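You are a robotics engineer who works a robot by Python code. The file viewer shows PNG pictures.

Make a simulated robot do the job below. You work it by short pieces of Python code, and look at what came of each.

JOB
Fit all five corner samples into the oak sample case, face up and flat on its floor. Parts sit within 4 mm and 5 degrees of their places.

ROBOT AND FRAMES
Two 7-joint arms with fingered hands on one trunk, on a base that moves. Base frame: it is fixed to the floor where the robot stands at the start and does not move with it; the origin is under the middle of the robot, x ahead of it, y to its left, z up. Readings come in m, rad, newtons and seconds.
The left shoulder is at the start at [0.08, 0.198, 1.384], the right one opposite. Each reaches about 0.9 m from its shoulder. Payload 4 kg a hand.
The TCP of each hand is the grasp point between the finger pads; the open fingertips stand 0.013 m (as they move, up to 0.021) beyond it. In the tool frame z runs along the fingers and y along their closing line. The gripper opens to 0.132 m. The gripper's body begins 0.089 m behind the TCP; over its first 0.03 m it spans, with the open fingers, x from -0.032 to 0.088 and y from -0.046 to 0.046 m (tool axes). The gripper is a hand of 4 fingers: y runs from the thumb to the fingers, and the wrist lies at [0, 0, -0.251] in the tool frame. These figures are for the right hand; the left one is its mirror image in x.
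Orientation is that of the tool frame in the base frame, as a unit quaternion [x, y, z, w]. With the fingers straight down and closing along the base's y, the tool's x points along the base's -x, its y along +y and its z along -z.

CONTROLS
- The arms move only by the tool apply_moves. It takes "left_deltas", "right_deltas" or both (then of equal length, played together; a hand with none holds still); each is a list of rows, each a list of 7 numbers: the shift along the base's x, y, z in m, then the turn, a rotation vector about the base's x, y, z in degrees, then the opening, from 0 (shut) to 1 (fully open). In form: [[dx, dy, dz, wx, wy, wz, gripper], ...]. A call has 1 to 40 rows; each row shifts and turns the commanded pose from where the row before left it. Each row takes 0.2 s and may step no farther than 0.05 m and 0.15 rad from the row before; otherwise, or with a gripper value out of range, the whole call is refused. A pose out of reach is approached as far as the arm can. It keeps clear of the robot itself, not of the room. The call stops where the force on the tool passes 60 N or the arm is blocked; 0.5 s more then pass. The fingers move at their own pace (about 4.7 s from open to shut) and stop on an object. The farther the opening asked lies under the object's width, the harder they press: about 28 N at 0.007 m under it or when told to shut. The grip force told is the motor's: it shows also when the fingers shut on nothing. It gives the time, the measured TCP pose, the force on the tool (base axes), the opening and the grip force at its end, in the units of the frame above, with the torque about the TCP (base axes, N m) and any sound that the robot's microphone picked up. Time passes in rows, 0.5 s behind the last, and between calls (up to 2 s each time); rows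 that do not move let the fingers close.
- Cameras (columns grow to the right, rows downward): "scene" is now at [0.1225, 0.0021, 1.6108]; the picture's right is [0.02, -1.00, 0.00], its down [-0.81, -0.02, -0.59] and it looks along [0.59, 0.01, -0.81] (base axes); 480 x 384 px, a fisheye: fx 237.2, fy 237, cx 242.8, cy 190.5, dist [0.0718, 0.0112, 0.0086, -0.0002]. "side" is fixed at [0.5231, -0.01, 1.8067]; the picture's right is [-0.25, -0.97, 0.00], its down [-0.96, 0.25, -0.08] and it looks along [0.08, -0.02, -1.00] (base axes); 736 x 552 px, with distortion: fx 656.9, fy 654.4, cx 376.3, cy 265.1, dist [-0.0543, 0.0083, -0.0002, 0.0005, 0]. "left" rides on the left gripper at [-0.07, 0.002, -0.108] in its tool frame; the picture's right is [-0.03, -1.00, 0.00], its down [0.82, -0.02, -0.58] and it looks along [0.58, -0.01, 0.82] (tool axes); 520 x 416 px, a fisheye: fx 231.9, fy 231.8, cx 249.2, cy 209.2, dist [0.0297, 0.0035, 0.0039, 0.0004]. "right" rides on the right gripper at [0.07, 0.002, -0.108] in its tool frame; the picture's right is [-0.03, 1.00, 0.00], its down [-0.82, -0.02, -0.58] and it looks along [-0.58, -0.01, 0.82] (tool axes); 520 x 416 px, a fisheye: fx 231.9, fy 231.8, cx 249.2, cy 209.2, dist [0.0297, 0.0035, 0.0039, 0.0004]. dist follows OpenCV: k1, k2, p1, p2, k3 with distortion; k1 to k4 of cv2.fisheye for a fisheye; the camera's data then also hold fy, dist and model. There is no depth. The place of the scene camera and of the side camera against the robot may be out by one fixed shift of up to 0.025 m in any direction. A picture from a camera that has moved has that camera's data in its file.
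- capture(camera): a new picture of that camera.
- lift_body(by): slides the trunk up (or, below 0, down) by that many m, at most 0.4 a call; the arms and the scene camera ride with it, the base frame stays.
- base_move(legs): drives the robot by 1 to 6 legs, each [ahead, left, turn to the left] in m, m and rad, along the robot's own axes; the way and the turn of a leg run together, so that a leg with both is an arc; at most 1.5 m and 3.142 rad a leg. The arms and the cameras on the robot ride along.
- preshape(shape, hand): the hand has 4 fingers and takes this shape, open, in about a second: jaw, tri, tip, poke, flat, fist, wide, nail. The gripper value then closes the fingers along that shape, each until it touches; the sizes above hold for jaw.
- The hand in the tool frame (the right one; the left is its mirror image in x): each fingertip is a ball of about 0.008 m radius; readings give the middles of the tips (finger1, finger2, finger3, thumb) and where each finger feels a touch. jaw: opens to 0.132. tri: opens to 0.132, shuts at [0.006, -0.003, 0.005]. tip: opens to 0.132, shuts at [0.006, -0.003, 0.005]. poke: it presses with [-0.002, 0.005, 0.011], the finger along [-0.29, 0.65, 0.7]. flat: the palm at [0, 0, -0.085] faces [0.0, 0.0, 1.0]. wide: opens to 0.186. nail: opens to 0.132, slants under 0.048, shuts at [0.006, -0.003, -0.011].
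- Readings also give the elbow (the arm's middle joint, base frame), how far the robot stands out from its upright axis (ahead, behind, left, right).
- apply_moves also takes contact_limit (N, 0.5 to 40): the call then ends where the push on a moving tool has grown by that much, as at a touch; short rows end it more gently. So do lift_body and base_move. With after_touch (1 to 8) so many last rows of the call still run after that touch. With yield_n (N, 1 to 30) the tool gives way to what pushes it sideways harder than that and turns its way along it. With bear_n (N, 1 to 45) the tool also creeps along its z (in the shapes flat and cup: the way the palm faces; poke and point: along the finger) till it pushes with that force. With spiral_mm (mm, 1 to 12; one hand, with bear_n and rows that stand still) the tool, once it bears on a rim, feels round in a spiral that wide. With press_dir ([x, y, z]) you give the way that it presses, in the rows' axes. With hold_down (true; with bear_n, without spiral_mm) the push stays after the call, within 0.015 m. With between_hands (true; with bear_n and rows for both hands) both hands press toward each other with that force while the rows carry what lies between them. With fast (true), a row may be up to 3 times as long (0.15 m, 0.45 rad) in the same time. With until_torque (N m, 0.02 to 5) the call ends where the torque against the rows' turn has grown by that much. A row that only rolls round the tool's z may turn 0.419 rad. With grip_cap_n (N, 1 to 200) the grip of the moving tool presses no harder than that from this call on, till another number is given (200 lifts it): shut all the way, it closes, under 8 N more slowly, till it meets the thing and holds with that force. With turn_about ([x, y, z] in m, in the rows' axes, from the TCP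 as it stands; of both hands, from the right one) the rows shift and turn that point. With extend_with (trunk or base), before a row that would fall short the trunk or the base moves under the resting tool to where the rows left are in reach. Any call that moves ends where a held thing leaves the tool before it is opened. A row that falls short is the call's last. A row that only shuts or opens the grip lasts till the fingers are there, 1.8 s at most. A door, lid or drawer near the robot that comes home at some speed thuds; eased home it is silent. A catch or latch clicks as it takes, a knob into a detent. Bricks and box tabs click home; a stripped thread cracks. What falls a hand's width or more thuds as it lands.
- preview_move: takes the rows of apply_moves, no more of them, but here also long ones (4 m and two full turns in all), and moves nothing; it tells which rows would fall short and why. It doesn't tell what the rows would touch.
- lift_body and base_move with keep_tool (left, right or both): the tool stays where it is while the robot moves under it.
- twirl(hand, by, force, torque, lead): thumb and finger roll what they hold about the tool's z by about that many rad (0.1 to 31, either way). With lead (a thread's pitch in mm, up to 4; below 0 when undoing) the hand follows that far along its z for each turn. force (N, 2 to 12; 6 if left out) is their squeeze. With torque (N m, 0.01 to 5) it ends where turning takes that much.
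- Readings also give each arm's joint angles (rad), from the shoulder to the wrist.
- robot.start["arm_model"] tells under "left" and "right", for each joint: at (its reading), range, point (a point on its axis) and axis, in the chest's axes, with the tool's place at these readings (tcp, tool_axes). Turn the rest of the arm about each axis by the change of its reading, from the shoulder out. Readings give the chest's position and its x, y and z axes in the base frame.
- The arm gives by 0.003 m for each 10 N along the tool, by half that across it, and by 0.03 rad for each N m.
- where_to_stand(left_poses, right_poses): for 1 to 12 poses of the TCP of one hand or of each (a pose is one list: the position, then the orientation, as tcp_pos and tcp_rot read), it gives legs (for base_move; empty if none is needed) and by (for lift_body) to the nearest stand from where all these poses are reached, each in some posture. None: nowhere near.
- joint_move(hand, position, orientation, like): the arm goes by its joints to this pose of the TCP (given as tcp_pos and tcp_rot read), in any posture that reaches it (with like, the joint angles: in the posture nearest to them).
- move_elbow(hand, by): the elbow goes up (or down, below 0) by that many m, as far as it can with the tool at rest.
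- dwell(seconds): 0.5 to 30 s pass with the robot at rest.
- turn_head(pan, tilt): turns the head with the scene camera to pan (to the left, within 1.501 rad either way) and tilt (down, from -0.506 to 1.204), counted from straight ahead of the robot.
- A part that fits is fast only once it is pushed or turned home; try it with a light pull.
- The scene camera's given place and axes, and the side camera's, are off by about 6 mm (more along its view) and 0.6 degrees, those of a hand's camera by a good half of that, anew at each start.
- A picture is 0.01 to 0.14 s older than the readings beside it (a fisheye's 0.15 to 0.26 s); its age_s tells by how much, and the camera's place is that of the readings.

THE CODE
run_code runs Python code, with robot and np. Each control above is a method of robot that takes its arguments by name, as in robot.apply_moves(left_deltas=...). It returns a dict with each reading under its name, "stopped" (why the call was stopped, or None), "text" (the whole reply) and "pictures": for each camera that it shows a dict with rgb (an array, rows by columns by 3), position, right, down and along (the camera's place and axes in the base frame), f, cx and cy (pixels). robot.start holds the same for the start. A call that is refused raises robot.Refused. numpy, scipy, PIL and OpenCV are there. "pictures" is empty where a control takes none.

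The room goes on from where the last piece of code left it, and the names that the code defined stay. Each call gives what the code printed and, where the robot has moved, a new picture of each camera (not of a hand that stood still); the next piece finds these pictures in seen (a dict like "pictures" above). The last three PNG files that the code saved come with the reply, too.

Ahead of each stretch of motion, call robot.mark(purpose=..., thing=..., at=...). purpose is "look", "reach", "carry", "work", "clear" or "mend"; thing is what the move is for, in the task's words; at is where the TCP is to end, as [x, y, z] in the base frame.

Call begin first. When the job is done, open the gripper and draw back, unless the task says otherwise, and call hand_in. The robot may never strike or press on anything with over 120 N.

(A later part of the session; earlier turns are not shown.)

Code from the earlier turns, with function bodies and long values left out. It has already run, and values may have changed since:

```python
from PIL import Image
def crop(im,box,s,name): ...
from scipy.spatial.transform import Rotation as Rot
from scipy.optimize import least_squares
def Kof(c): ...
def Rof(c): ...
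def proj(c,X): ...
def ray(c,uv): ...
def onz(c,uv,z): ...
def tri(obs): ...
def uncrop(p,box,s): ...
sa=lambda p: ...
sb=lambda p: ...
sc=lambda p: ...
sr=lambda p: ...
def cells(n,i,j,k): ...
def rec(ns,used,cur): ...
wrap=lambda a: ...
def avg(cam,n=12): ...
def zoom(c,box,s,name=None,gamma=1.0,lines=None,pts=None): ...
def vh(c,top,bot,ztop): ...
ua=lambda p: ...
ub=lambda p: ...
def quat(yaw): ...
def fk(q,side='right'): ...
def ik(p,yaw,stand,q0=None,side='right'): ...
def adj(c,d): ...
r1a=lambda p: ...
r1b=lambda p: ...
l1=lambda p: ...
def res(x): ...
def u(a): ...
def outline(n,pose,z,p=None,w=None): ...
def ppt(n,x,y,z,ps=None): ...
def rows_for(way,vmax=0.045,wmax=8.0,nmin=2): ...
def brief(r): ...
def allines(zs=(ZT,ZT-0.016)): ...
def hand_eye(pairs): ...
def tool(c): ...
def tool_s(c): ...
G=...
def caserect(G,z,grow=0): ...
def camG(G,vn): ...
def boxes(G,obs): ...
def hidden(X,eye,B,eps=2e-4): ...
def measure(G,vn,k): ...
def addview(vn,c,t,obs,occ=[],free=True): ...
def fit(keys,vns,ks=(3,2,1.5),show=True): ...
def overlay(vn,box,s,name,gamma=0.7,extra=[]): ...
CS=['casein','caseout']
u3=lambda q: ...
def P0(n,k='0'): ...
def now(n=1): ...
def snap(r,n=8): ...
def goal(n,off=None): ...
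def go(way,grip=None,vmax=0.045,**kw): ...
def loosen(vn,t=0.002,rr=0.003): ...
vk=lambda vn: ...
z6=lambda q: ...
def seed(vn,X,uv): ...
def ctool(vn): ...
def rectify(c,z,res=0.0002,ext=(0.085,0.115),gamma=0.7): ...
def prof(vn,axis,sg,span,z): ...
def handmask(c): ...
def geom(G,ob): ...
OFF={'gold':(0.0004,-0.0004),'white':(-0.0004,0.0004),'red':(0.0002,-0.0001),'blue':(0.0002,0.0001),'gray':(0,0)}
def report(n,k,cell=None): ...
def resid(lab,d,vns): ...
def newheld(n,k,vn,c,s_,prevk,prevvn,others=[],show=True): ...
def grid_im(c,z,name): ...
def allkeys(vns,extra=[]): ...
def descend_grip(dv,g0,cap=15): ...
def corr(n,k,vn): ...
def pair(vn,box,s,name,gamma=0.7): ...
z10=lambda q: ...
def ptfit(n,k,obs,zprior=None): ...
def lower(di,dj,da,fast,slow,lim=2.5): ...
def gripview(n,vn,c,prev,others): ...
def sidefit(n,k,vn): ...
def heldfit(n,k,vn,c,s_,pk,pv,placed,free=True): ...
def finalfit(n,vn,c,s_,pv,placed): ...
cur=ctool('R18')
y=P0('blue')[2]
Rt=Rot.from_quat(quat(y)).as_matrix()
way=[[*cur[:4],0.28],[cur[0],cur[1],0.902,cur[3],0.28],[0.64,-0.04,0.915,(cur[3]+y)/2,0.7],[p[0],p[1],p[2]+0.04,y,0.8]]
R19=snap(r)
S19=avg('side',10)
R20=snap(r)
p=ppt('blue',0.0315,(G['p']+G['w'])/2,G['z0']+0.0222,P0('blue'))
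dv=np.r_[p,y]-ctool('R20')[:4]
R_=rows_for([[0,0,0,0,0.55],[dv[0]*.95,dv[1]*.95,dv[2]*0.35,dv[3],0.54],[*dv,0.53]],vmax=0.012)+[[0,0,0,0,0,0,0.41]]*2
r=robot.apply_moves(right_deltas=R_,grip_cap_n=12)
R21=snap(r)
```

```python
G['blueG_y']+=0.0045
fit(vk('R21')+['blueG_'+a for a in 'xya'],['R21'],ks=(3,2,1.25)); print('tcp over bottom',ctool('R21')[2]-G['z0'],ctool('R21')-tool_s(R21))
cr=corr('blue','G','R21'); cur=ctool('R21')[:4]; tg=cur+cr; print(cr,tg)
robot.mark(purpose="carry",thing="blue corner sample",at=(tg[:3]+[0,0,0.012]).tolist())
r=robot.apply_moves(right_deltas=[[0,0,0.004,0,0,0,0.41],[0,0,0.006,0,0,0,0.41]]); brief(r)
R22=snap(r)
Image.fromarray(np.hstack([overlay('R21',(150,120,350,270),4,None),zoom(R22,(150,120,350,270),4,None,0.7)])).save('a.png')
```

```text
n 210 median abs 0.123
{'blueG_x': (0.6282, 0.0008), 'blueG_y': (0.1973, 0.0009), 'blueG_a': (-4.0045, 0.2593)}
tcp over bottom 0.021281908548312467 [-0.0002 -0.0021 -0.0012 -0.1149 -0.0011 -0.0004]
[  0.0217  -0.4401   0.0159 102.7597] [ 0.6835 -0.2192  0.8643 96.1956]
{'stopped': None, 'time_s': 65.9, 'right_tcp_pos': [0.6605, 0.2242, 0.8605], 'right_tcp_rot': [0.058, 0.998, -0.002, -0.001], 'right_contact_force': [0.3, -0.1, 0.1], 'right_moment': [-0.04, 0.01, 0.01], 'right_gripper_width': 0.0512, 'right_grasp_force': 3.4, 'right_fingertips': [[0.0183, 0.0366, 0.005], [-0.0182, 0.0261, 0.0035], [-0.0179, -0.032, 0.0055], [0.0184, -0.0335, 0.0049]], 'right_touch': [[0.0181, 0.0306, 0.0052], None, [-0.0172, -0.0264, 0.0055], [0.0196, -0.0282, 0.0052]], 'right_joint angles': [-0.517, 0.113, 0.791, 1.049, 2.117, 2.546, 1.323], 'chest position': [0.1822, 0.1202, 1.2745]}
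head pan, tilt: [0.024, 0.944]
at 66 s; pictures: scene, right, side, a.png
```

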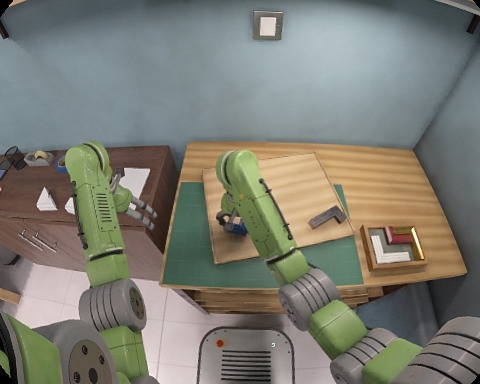

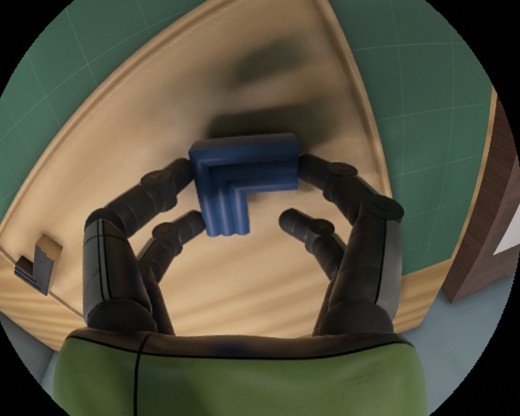

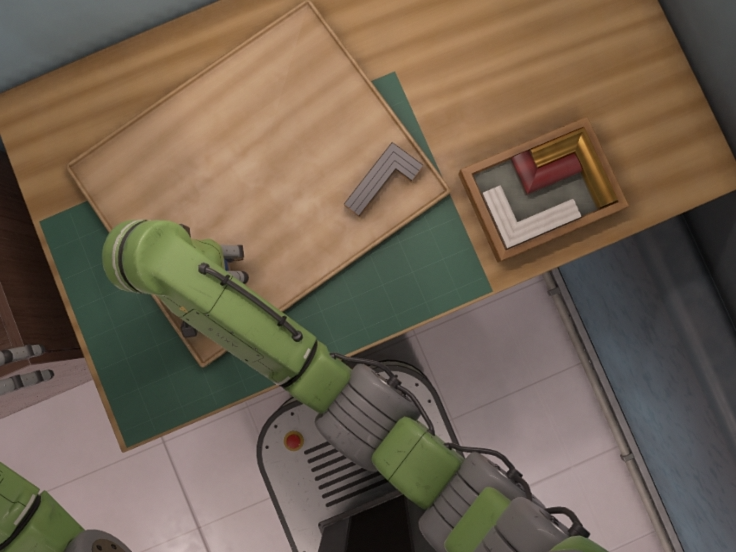

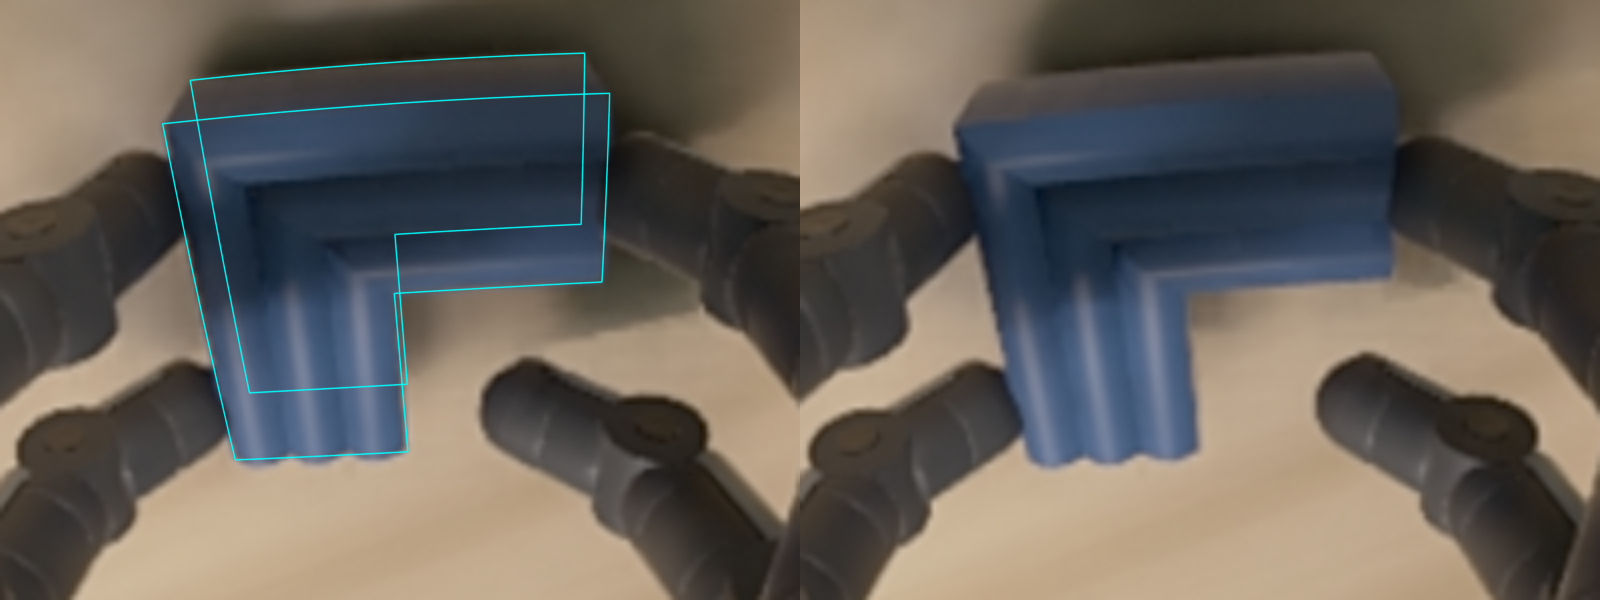

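```python
r=robot.dwell(seconds=1.0); brief(r)
R23=snap(r)
Image.fromarray(np.hstack([zoom(R22,(150,120,350,270),4,None,0.7),zoom(R23,(150,120,350,270),4,None,0.7)])).save('a.png')
```

```text
{'stopped': None, 'time_s': 66.9, 'left_mean force': [-0.06, 0.01, -0.06], 'right_tcp_pos': [0.6607, 0.2243, 0.8607], 'right_tcp_rot': [0.058, 0.998, -0.002, 0.0], 'right_contact_force': [0.3, 0.0, 0.1], 'right_mean force': [0.23, 0.07, -0.34], 'right_moment': [-0.02, -0.01, 0.0], 'right_gripper_width': 0.0509, 'right_grasp_force': 4.4, 'right_fingertips': [[0.0183, 0.0366, 0.005], [-0.0182, 0.0261, 0.0035], [-0.0182, -0.0312, 0.005], [0.0189, -0.0332, 0.0047]], 'right_touch': [[0.0184, 0.031, 0.0053], None, [-0.0174, -0.0252, 0.0048], [0.0192, -0.027, 0.005]], 'right_joint angles': [-0.517, 0.113, 0.791, 1.047, 2.117, 2.546, 1.323], 'chest position': [0.1822, 0.1202, 1.2745]}
head pan, tilt: [0.024, 0.944]
at 67 s; pictures: scene, side, a.png
```

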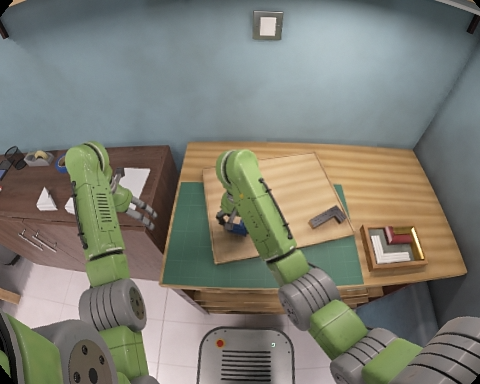

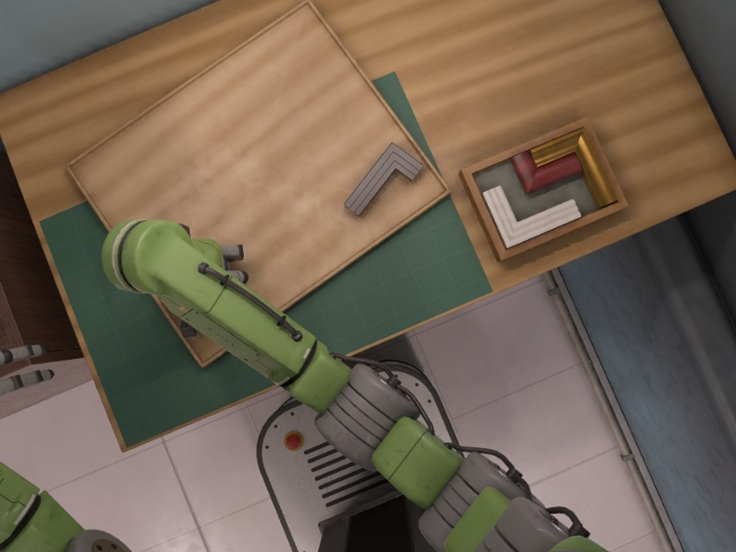

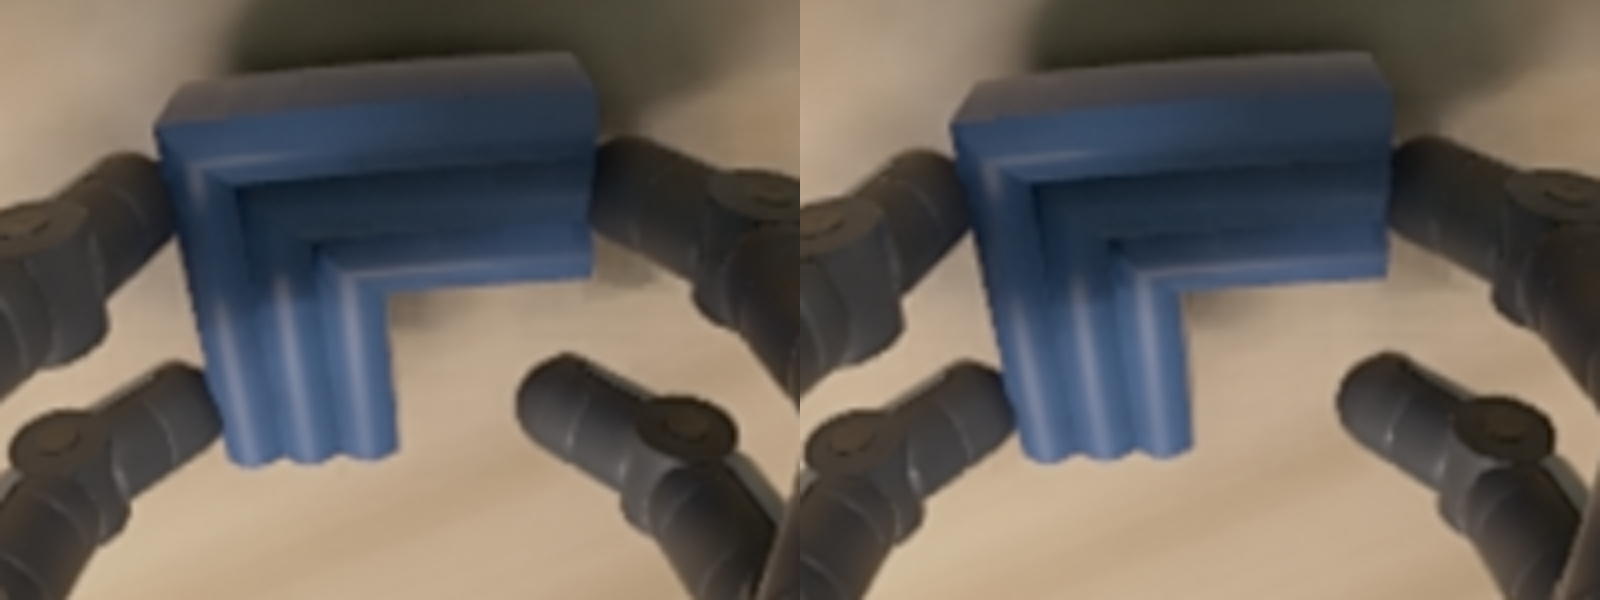

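```python
tg2=tg.copy(); tg2[:3]+=0.002*u(tg[3]+90)
c0=cur.copy(); c0[2]+=0.010
way=[[*c0,0],[c0[0],c0[1]-0.004,0.888,c0[3],0],[0.675,0.0,0.915,(c0[3]+tg2[3])/2,0],[tg2[0],tg2[1],tg2[2]+0.029,tg2[3],0]]
r=go(way,0.41); R24=snap(r); S24=avg('side',8); print(tool_s(R24))
G['blueG_y']-=0.002
heldfit('blue','H','24',R24,S24,'G','R21',['redF','goldF','whiteF']); sidefit('blue','H','S24')
pair('R24',(150,20,420,290),3,'a.png'); pair('S24',(455,120,585,270),6,'b.png')
```

```text
20 rows
{'stopped': None, 'time_s': 71.4, 'right_tcp_pos': [0.6792, -0.2204, 0.8944], 'right_tcp_rot': [0.744, -0.668, 0.001, 0.0], 'right_contact_force': [0.8, -0.2, -0.1], 'right_moment': [0.02, 0.0, 0.01], 'right_gripper_width': 0.0506, 'right_grasp_force': 1.6, 'right_fingertips': [[0.0183, 0.0362, 0.0049], [-0.0182, 0.0285, 0.0042], [-0.0182, -0.0273, 0.005], [0.0182, -0.0356, 0.0059]], 'right_touch': [[0.0173, 0.0303, 0.0046], None, None, [0.0196, -0.029, 0.0049]], 'right_joint angles': [0.517, -0.307, 1.515, 0.7, 2.194, 2.452, -1.426], 'chest position': [0.1824, 0.1175, 1.2669]}
head pan, tilt: [0.024, 0.944]
[ 0.6785 -0.2187  0.8941 96.1831  0.0024 -0.0042]
('R24', 'casein', 1, 0, 5) -0.28; ('R24', 'casein', 3, 0, 13) 0.21; ('R24', 'casein', 3, 1, 12) 0.65; ('R24', 'caseout', 1, 0, 78) -0.05; ('R24', 'caseout', 2, 0, 11) 1.25; ('R24', 'caseout', 3, 0, 43) 0.3; ('R24', 'redF', 0, 0, 34) 0.03; ('R24', 'redF', 5, 0, 34) -0.07; ('R24', 'whiteF', 0, 0, 59) -0.26; ('R24', 'whiteF', 1, 0, 16) 0.29; ('R24', 'whiteF', 2, 0, 58) 0.0; ('R24', 'whiteF', 2, 1, 11) 0.19; ('R24', 'whiteF', 5, 0, 27) 0.21; 
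score 310 view shift [ 0.0009 -0.0012  0.0008 -0.0751 -0.0009  0.0027]
blueH {'corner': (-2.02, 0.1), 'long': (-1.95, 0.1), 'short': (-2.02, 0.16)} angle -0.09 over floor 30.5
('R24', 'blueH', 0, 0, 8) 0.28; ('R24', 'blueH', 2, 0, 2) 0.05; ('R24', 'blueH', 3, 0, 20) -0.15; ('R24', 'blueH', 4, 0, 2) 0.59; ('R24', 'blueH', 5, 0, 55) -0.02; 
blueH {'corner': (-2.68, 1.75), 'long': (-2.85, 1.75), 'short': (-2.68, 1.59)} angle 0.21 over floor 28.9
side only: blueH {'corner': (33.35, 3.24), 'long': (35.77, 3.17), 'short': (33.42, 5.65)} angle -3.1 over floor 28.9
at 71 s; pictures: scene, right, side, a.png, b.png
```

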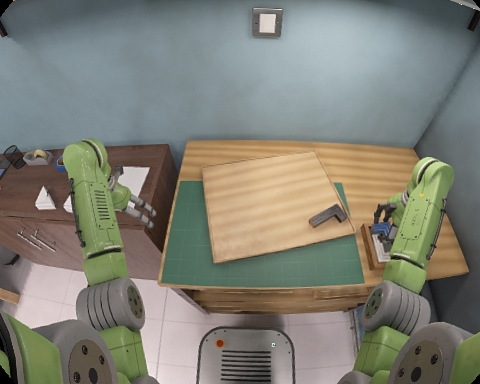

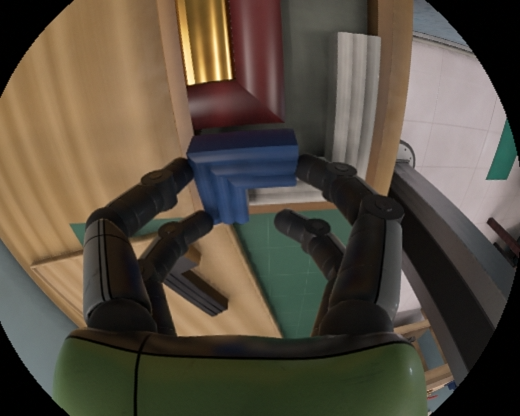

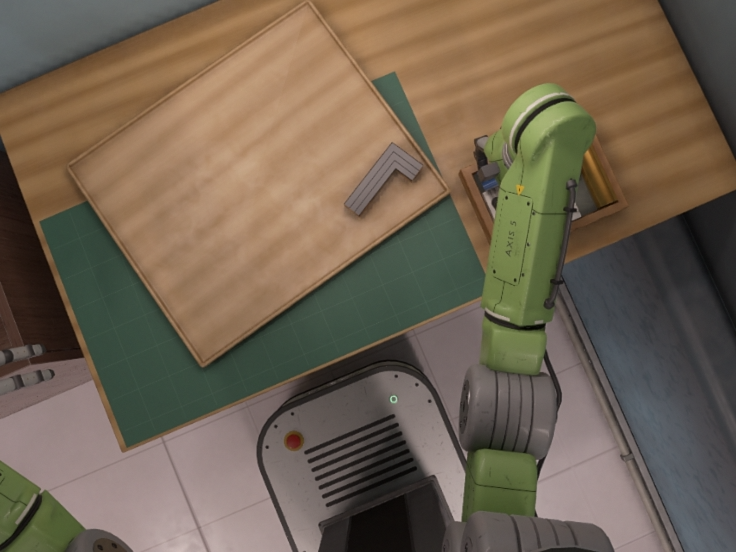

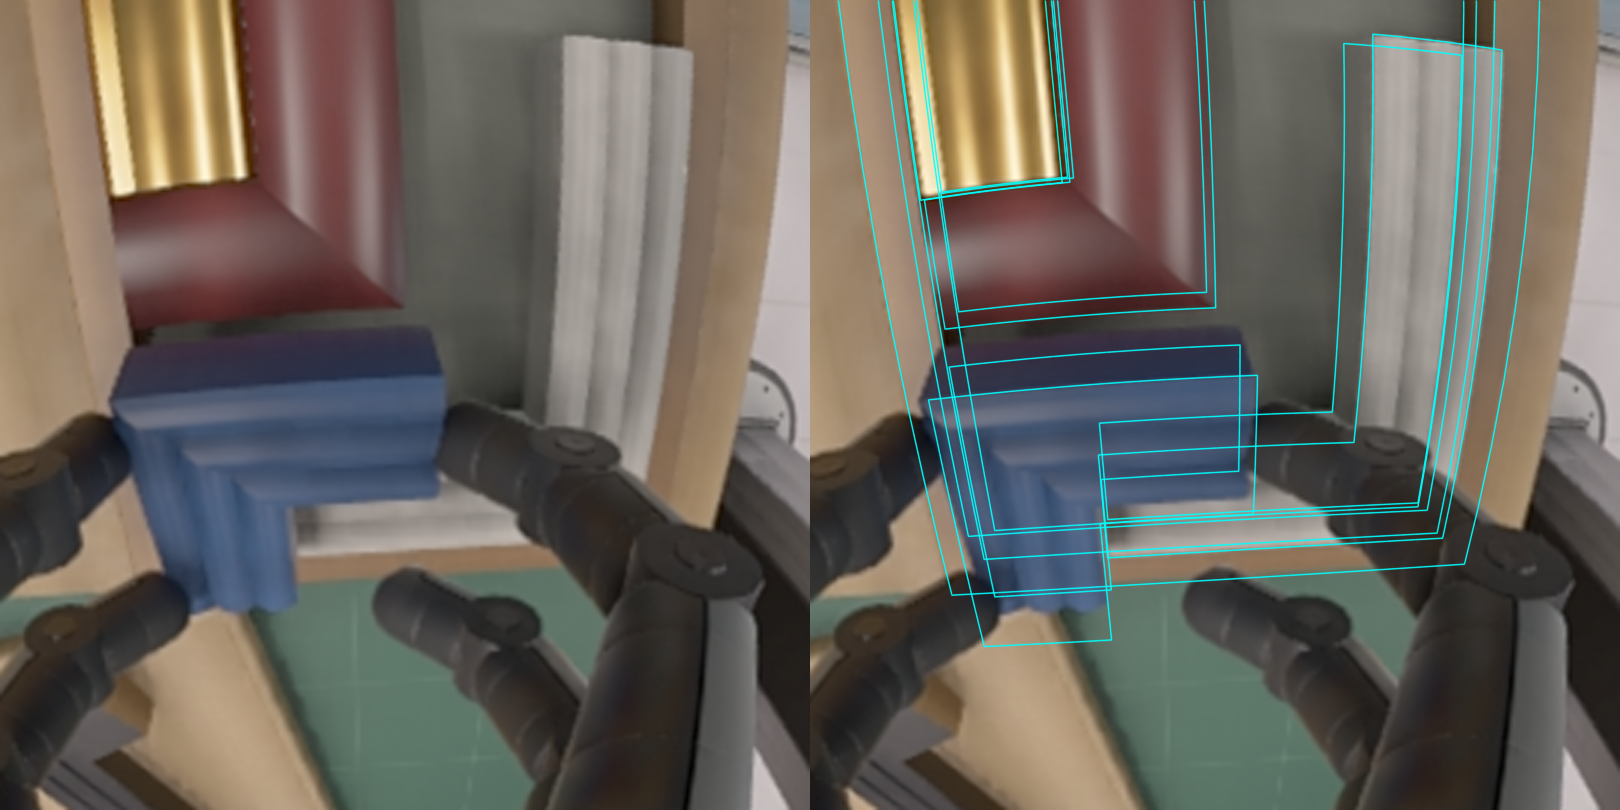

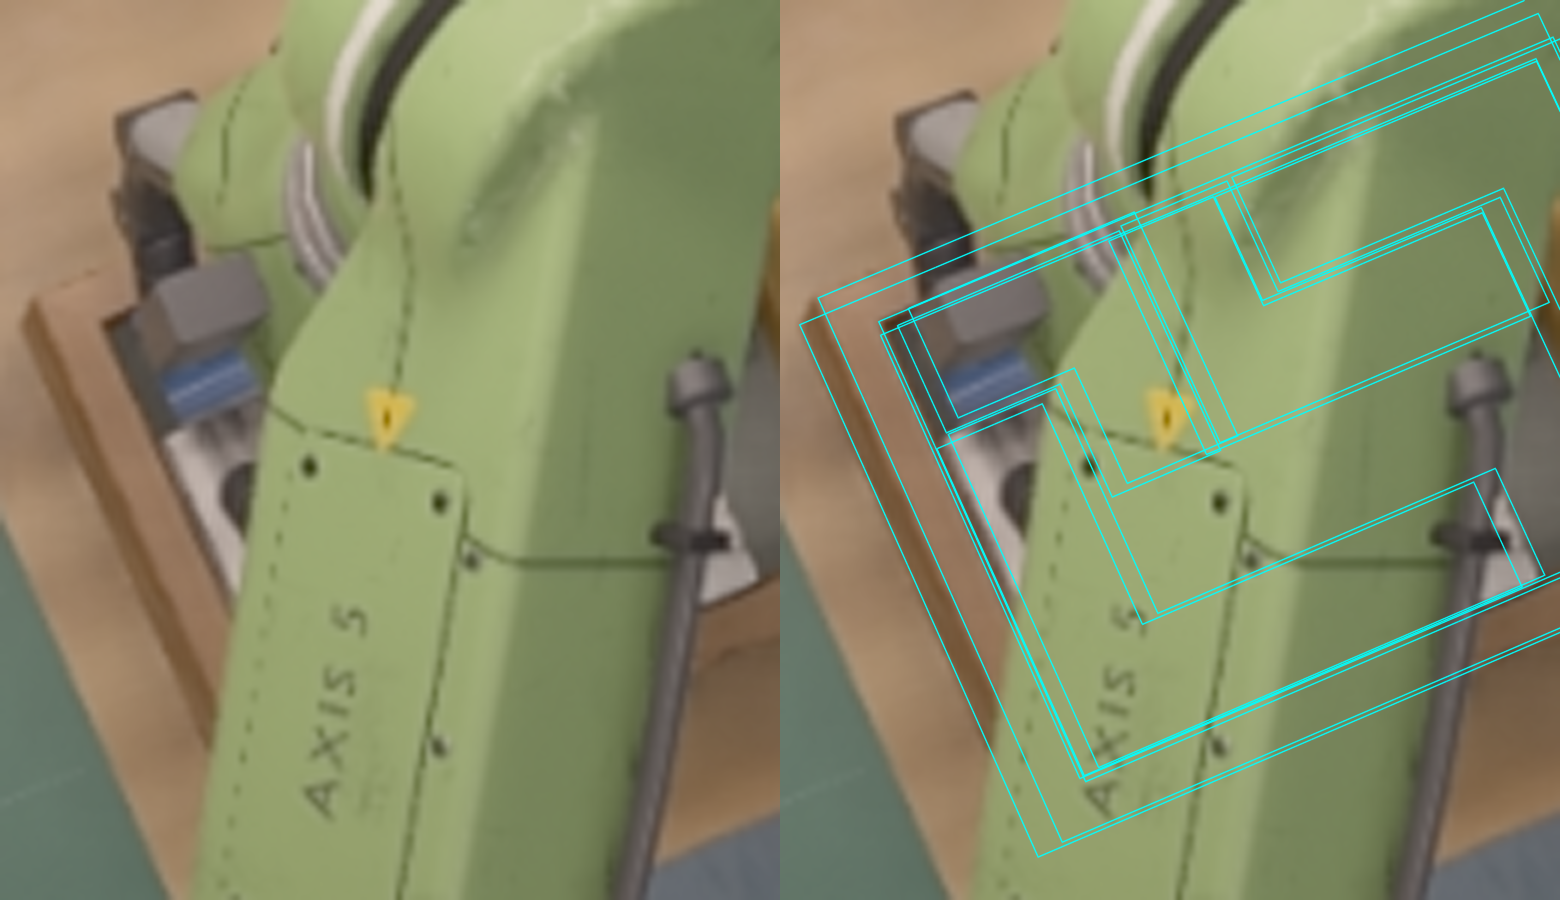

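```python
R25=snap(r); print(np.abs(R25['f32']-R24['f32'])[120:230,180:310].mean(), tool_s(R25))
Image.fromarray(np.hstack([zoom(R24,(175,115,315,240),6,None,0.6),zoom(R25,(175,115,315,240),6,None,0.6)])).save('a.png')
zoom(R25,(175,115,315,240),10,'b.png',0.6)
```

```text
2.3854954 [ 0.6785 -0.2187  0.8941 96.1831  0.0024 -0.0042]
at 71 s; pictures: a.png, b.png
```

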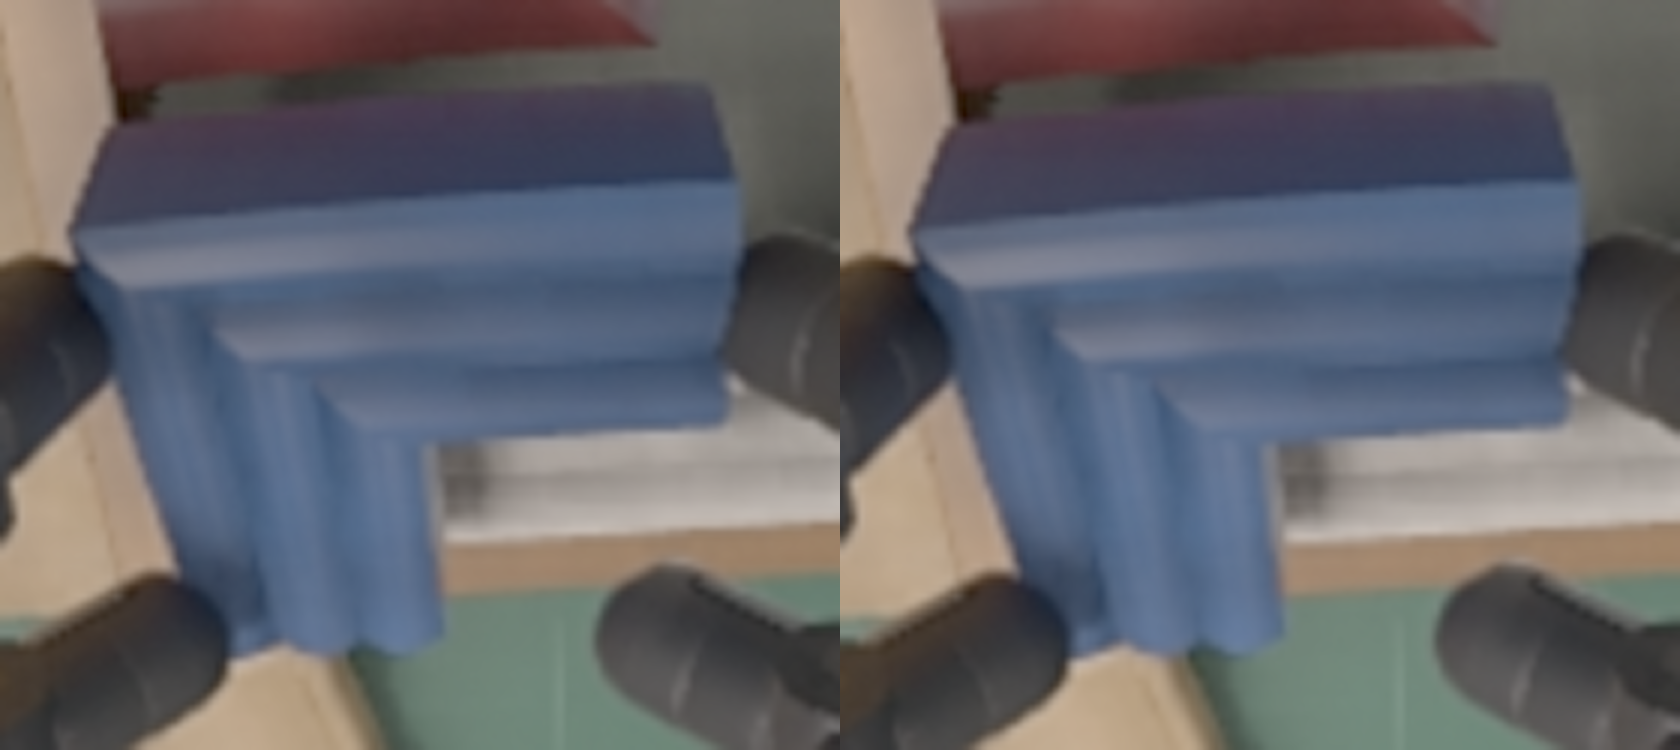

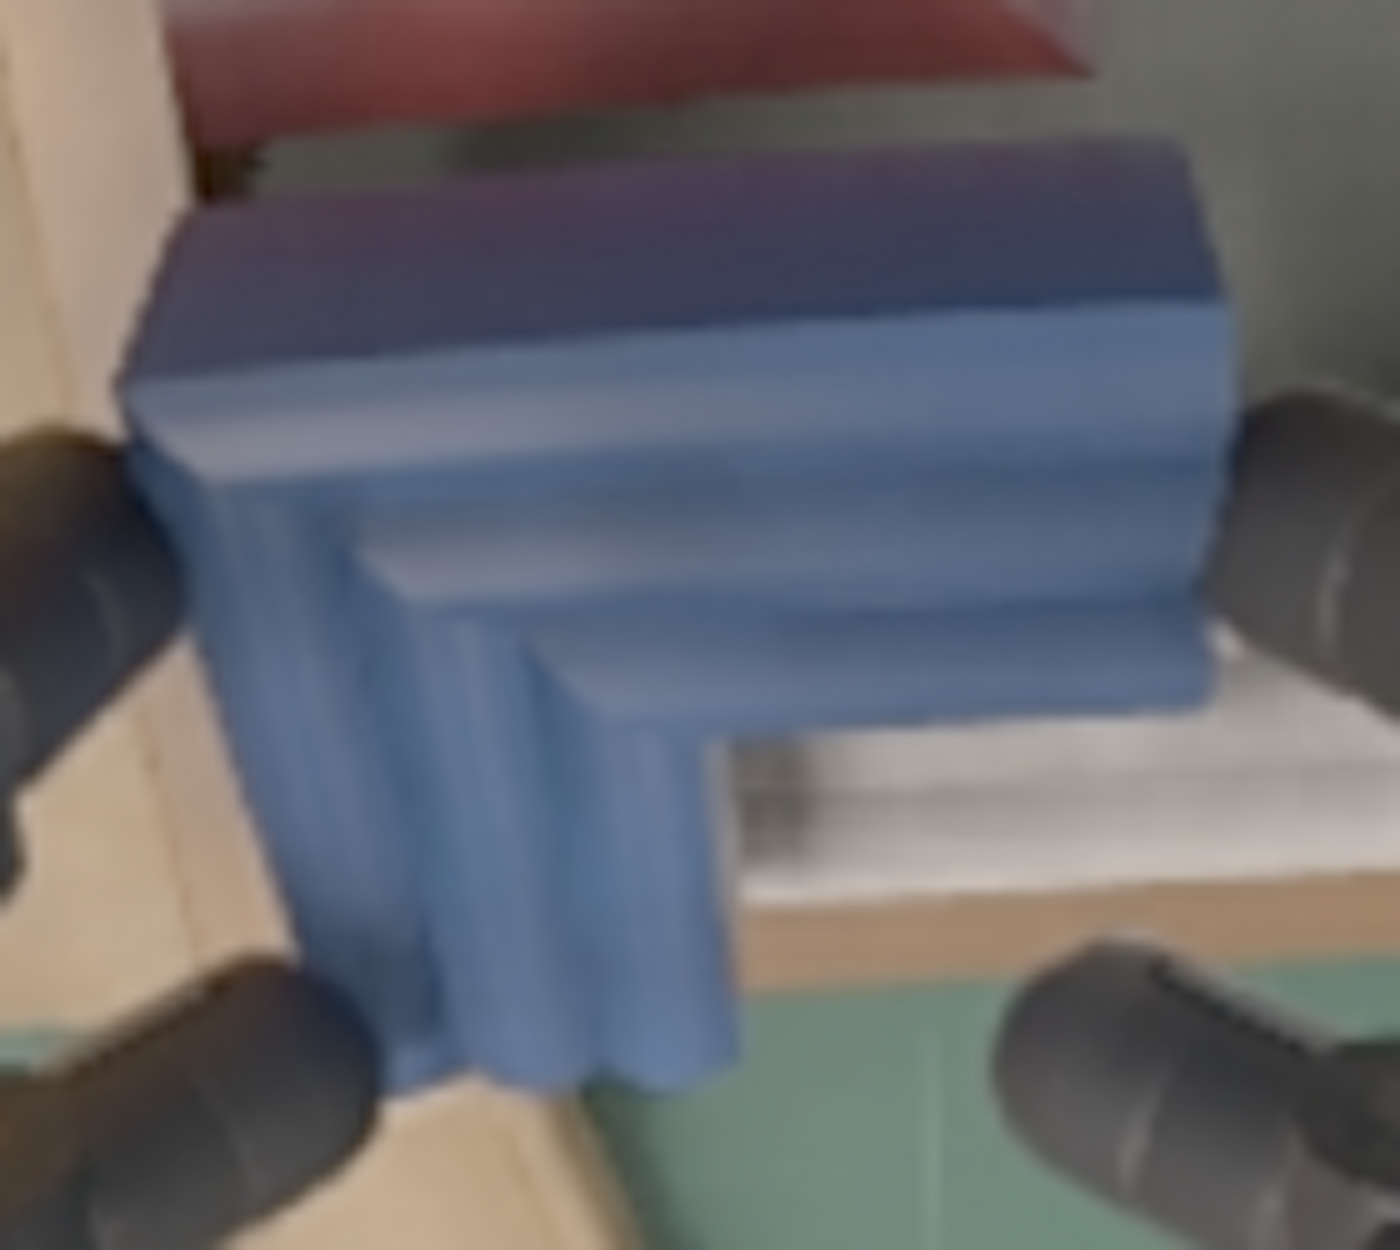

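```python
zb=lambda q:uncrop(q,(175,115),10); l2=G['p']+G['w']; w=G['w']; hb=0.0186
bpts=[((0,0,0),zb((185,212))),((0,l2,0),zb((1183,138))),((0,0,hb),zb((113,386))),((0,l2,hb),zb((1230,299))),((l2,w,hb),zb((742,1055))),((w,l2,hb),zb((1213,697)))]
def Mof(x): return Rot.from_euler('ZYX',x[3:6],degrees=True).as_matrix()
def fit6(vn,obs,x0):
    c=camG(G,vn); L=np.array([q for q,_ in obs]); UV=np.array([v for _,v in obs])
    s=least_squares(lambda x:(proj(c,x[:3]+L@Mof(x).T)-UV).ravel(),x0,x_scale=[1e-3]*3+[1]*3); print('res',s.fun.round(1),'sd',np.sqrt(np.diag(np.linalg.inv(s.jac.T@s.jac)))*0.5); return s.x
xb=fit6('R24',bpts,np.r_[G['blueH_x'],G['blueH_y'],G['blueH_z'],G['blueH_a'],12,0]); print(xb,goal('blue'))
t,Rm=tool(adj(R24,np.array([G[q] for q in vk('R24')])))
for q in r['right_fingertips']: print('tip in sample frame',Mof(xb).T@(t+Rm@q-xb[:3]))
ring=outline('blue',[0,0,0],0,G['p'],G['w'])
print((xb[:3]+ring@Mof(xb).T)[:,2]-G['zf'])
zoom(camG(G,'R24'),(175,115,315,240),8,'a.png',0.6,[xb[:3]+(ring+[0,0,h])@Mof(xb).T for h in(0,hb)])
```

```text
res [-0.3 -0.1 -0.4 -0.8  0.5 -0.1  0.2  0.   0.5 -0.  -0.6  1. ] sd [0.0001 0.0003 0.0006 0.4264 0.5025 0.7907]
[ 0.7123 -0.2501  0.8739 99.5937 12.7989  0.9776] [np.float64(0.7139393231311424), np.float64(-0.24672146816917498), np.float64(98.75513782097744)]
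tip in sample frame [0.0151 0.065  0.0188]
tip in sample frame [0.05   0.0552 0.0276]
tip in sample frame [ 0.0468 -0.0005  0.0271]
tip in sample frame [ 0.0111 -0.0067  0.0182]
[0.0308 0.0178 0.0183 0.0249 0.0254 0.0318 0.0308]
at 71 s; pictures: a.png
```

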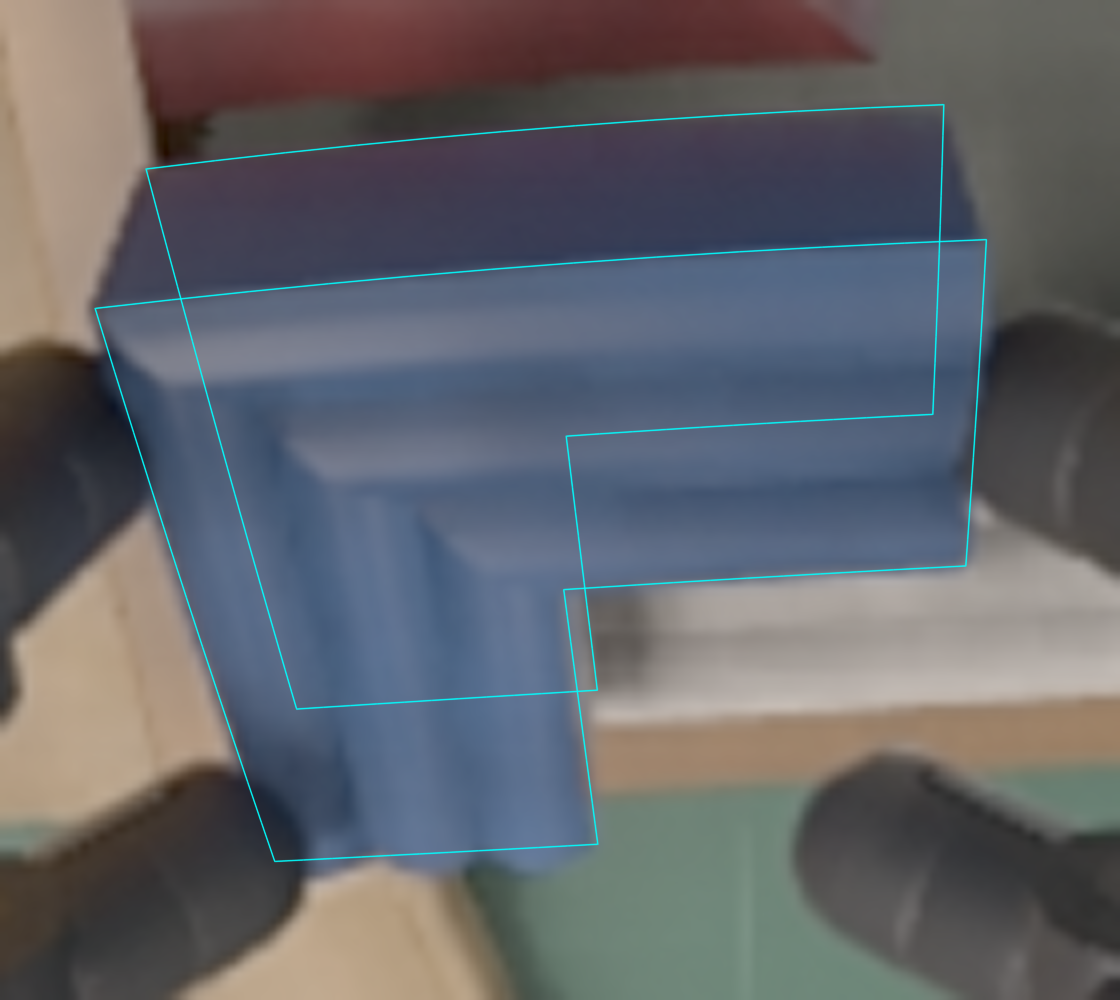

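```python
OFF['blue']=(0.0001,-0.0003)
gl=goal('blue'); xb2=xb.copy(); xb2[5]*=0.4
dR=Rot.from_euler('z',gl[2],degrees=True)*Rot.from_matrix(Mof(xb2)).inv()
cl=np.array([0.025,0.03,0.015]); cnow=xb[:3]+Mof(xb)@cl; cnew=np.array([gl[0],gl[1],G['zf']+0.025])+Rot.from_euler('z',gl[2],degrees=True).apply(cl)
tn=cnew+dR.apply(t-cnow); dv=np.r_[tn-t,dR.as_rotvec(degrees=True)]; print(dv)
R_=[[*map(float,dv*f),0.41] for f in(0.3,0.4,0.3)]
tx=robot.preview_move(right_deltas=R_+[[0,0,-0.02,0,0,0,0.41]])['text']; print(tx)
if 'short' not in tx:
    robot.mark(purpose="mend",thing="blue corner sample",at=tn.tolist())
    r=robot.apply_moves(right_deltas=R_); brief(r); R26=snap(r); S26=avg('side',6)
    def viewfit(R,c,placed,occ=[]):
        addview(R,c,'right',CS+placed,occ); loosen(R,0.002); best=(-1,)
        for dx in(-0.003,0,0.003):
            for dy in(-0.003,0,0.003):
                G.update(zip(vk(R),np.r_[Rof(c)@[dx,dy,0],0,0,0])); lab,d=fit(vk(R),[R],ks=(3,2,1.25),show=False); sc_=np.exp(-(d/0.5)**2).sum()
                if sc_>best[0]: best=(sc_,[G[q] for q in vk(R)],lab,d)
        G.update(zip(vk(R),best[1])); resid(best[2],best[3],[R]); print('score',round(best[0]),ctool(R)-tool_s(c))
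    R26['block']=[[(183,130),(302,124),(302,190),(254,194),(254,228),(200,228)]]
    viewfit('R26',R26,['redF','goldF','whiteF'])
    xc=fit6('R26',bpts,np.r_[gl[0],gl[1],G['zf']+0.025,gl[2],0,0]); print(xc)
    G['blueJ_x'],G['blueJ_y'],G['blueJ_z'],G['blueJ_a']=xc[:4]; report('blue','J')
    LB=[xc[:3]+(ring+[0,0,h])@Mof(xc).T for h in(0,hb)]
    Image.fromarray(np.hstack([zoom(R25,(175,115,315,240),6,None,0.6),zoom(R26,(175,115,315,240),6,None,0.6)])).save('a.png')
    overlay('R26',(130,0,430,250),5,'b.png',0.7,LB)
```

```text
[ 0.0025 -0.0021  0.0009 12.6973  1.6562 -0.7914]
every row is in reach
right fingertips at the last pose, as now bent (base frame): [[0.649, -0.239, 0.867], [0.654, -0.204, 0.876], [0.709, -0.198, 0.875], [0.72, -0.233, 0.867]]
{'stopped': None, 'time_s': 73.1, 'right_tcp_pos': [0.6833, -0.2195, 0.8965], 'right_tcp_rot': [0.733, -0.671, -0.083, -0.072], 'right_contact_force': [0.3, -0.5, -0.1], 'right_moment': [0.01, 0.01, -0.01], 'right_gripper_width': 0.0539, 'right_grasp_force': 0.5, 'right_fingertips': [[0.0179, 0.0372, 0.0057], [-0.0178, 0.0327, 0.0047], [-0.0182, -0.033, 0.0047], [0.0185, -0.0371, 0.0057]], 'right_touch': [[0.018, 0.0299, 0.0061], None, None, [0.0194, -0.029, 0.0059]], 'right_joint angles': [0.625, -0.145, 1.47, 0.525, 2.295, 2.578, -1.55], 'chest position': [0.1827, 0.1172, 1.2669]}
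head pan, tilt: [0.024, 0.944]
('R26', 'casein', 1, 0, 3) -0.44; ('R26', 'casein', 3, 0, 9) 0.25; ('R26', 'caseout', 1, 0, 65) -0.01; ('R26', 'caseout', 2, 0, 12) 1.14; ('R26', 'caseout', 3, 0, 71) 0.34; ('R26', 'redF', 0, 0, 23) 0.12; ('R26', 'redF', 5, 0, 37) -0.11; ('R26', 'goldF', 4, 0, 14) -1.01; ('R26', 'whiteF', 0, 0, 65) -0.25; ('R26', 'whiteF', 1, 0, 4) 0.18; ('R26', 'whiteF', 1, 1, 5) 0.83; ('R26', 'whiteF', 2, 0, 65) 0.01; ('R26', 'whiteF', 2, 1, 8) 0.18; 
score 281 [ 0.0007 -0.0003 -0.0003  0.1249 -0.0031  0.0016]
res [-0.3 -0.1 -0.4 -0.8  0.5 -0.1  0.2  0.   0.5 -0.  -0.6  1. ] sd [0.0001 0.0004 0.0006 0.4157 0.5026 0.7096]
[ 0.7144 -0.2463  0.8683 98.6426 -0.0735  0.6229]
blueJ {'corner': (0.76, 0.5), 'long': (0.85, 0.5), 'short': (0.76, 0.59)} angle -0.11 over floor 25.2
at 73 s; pictures: scene, right, side, a.png, b.png
```

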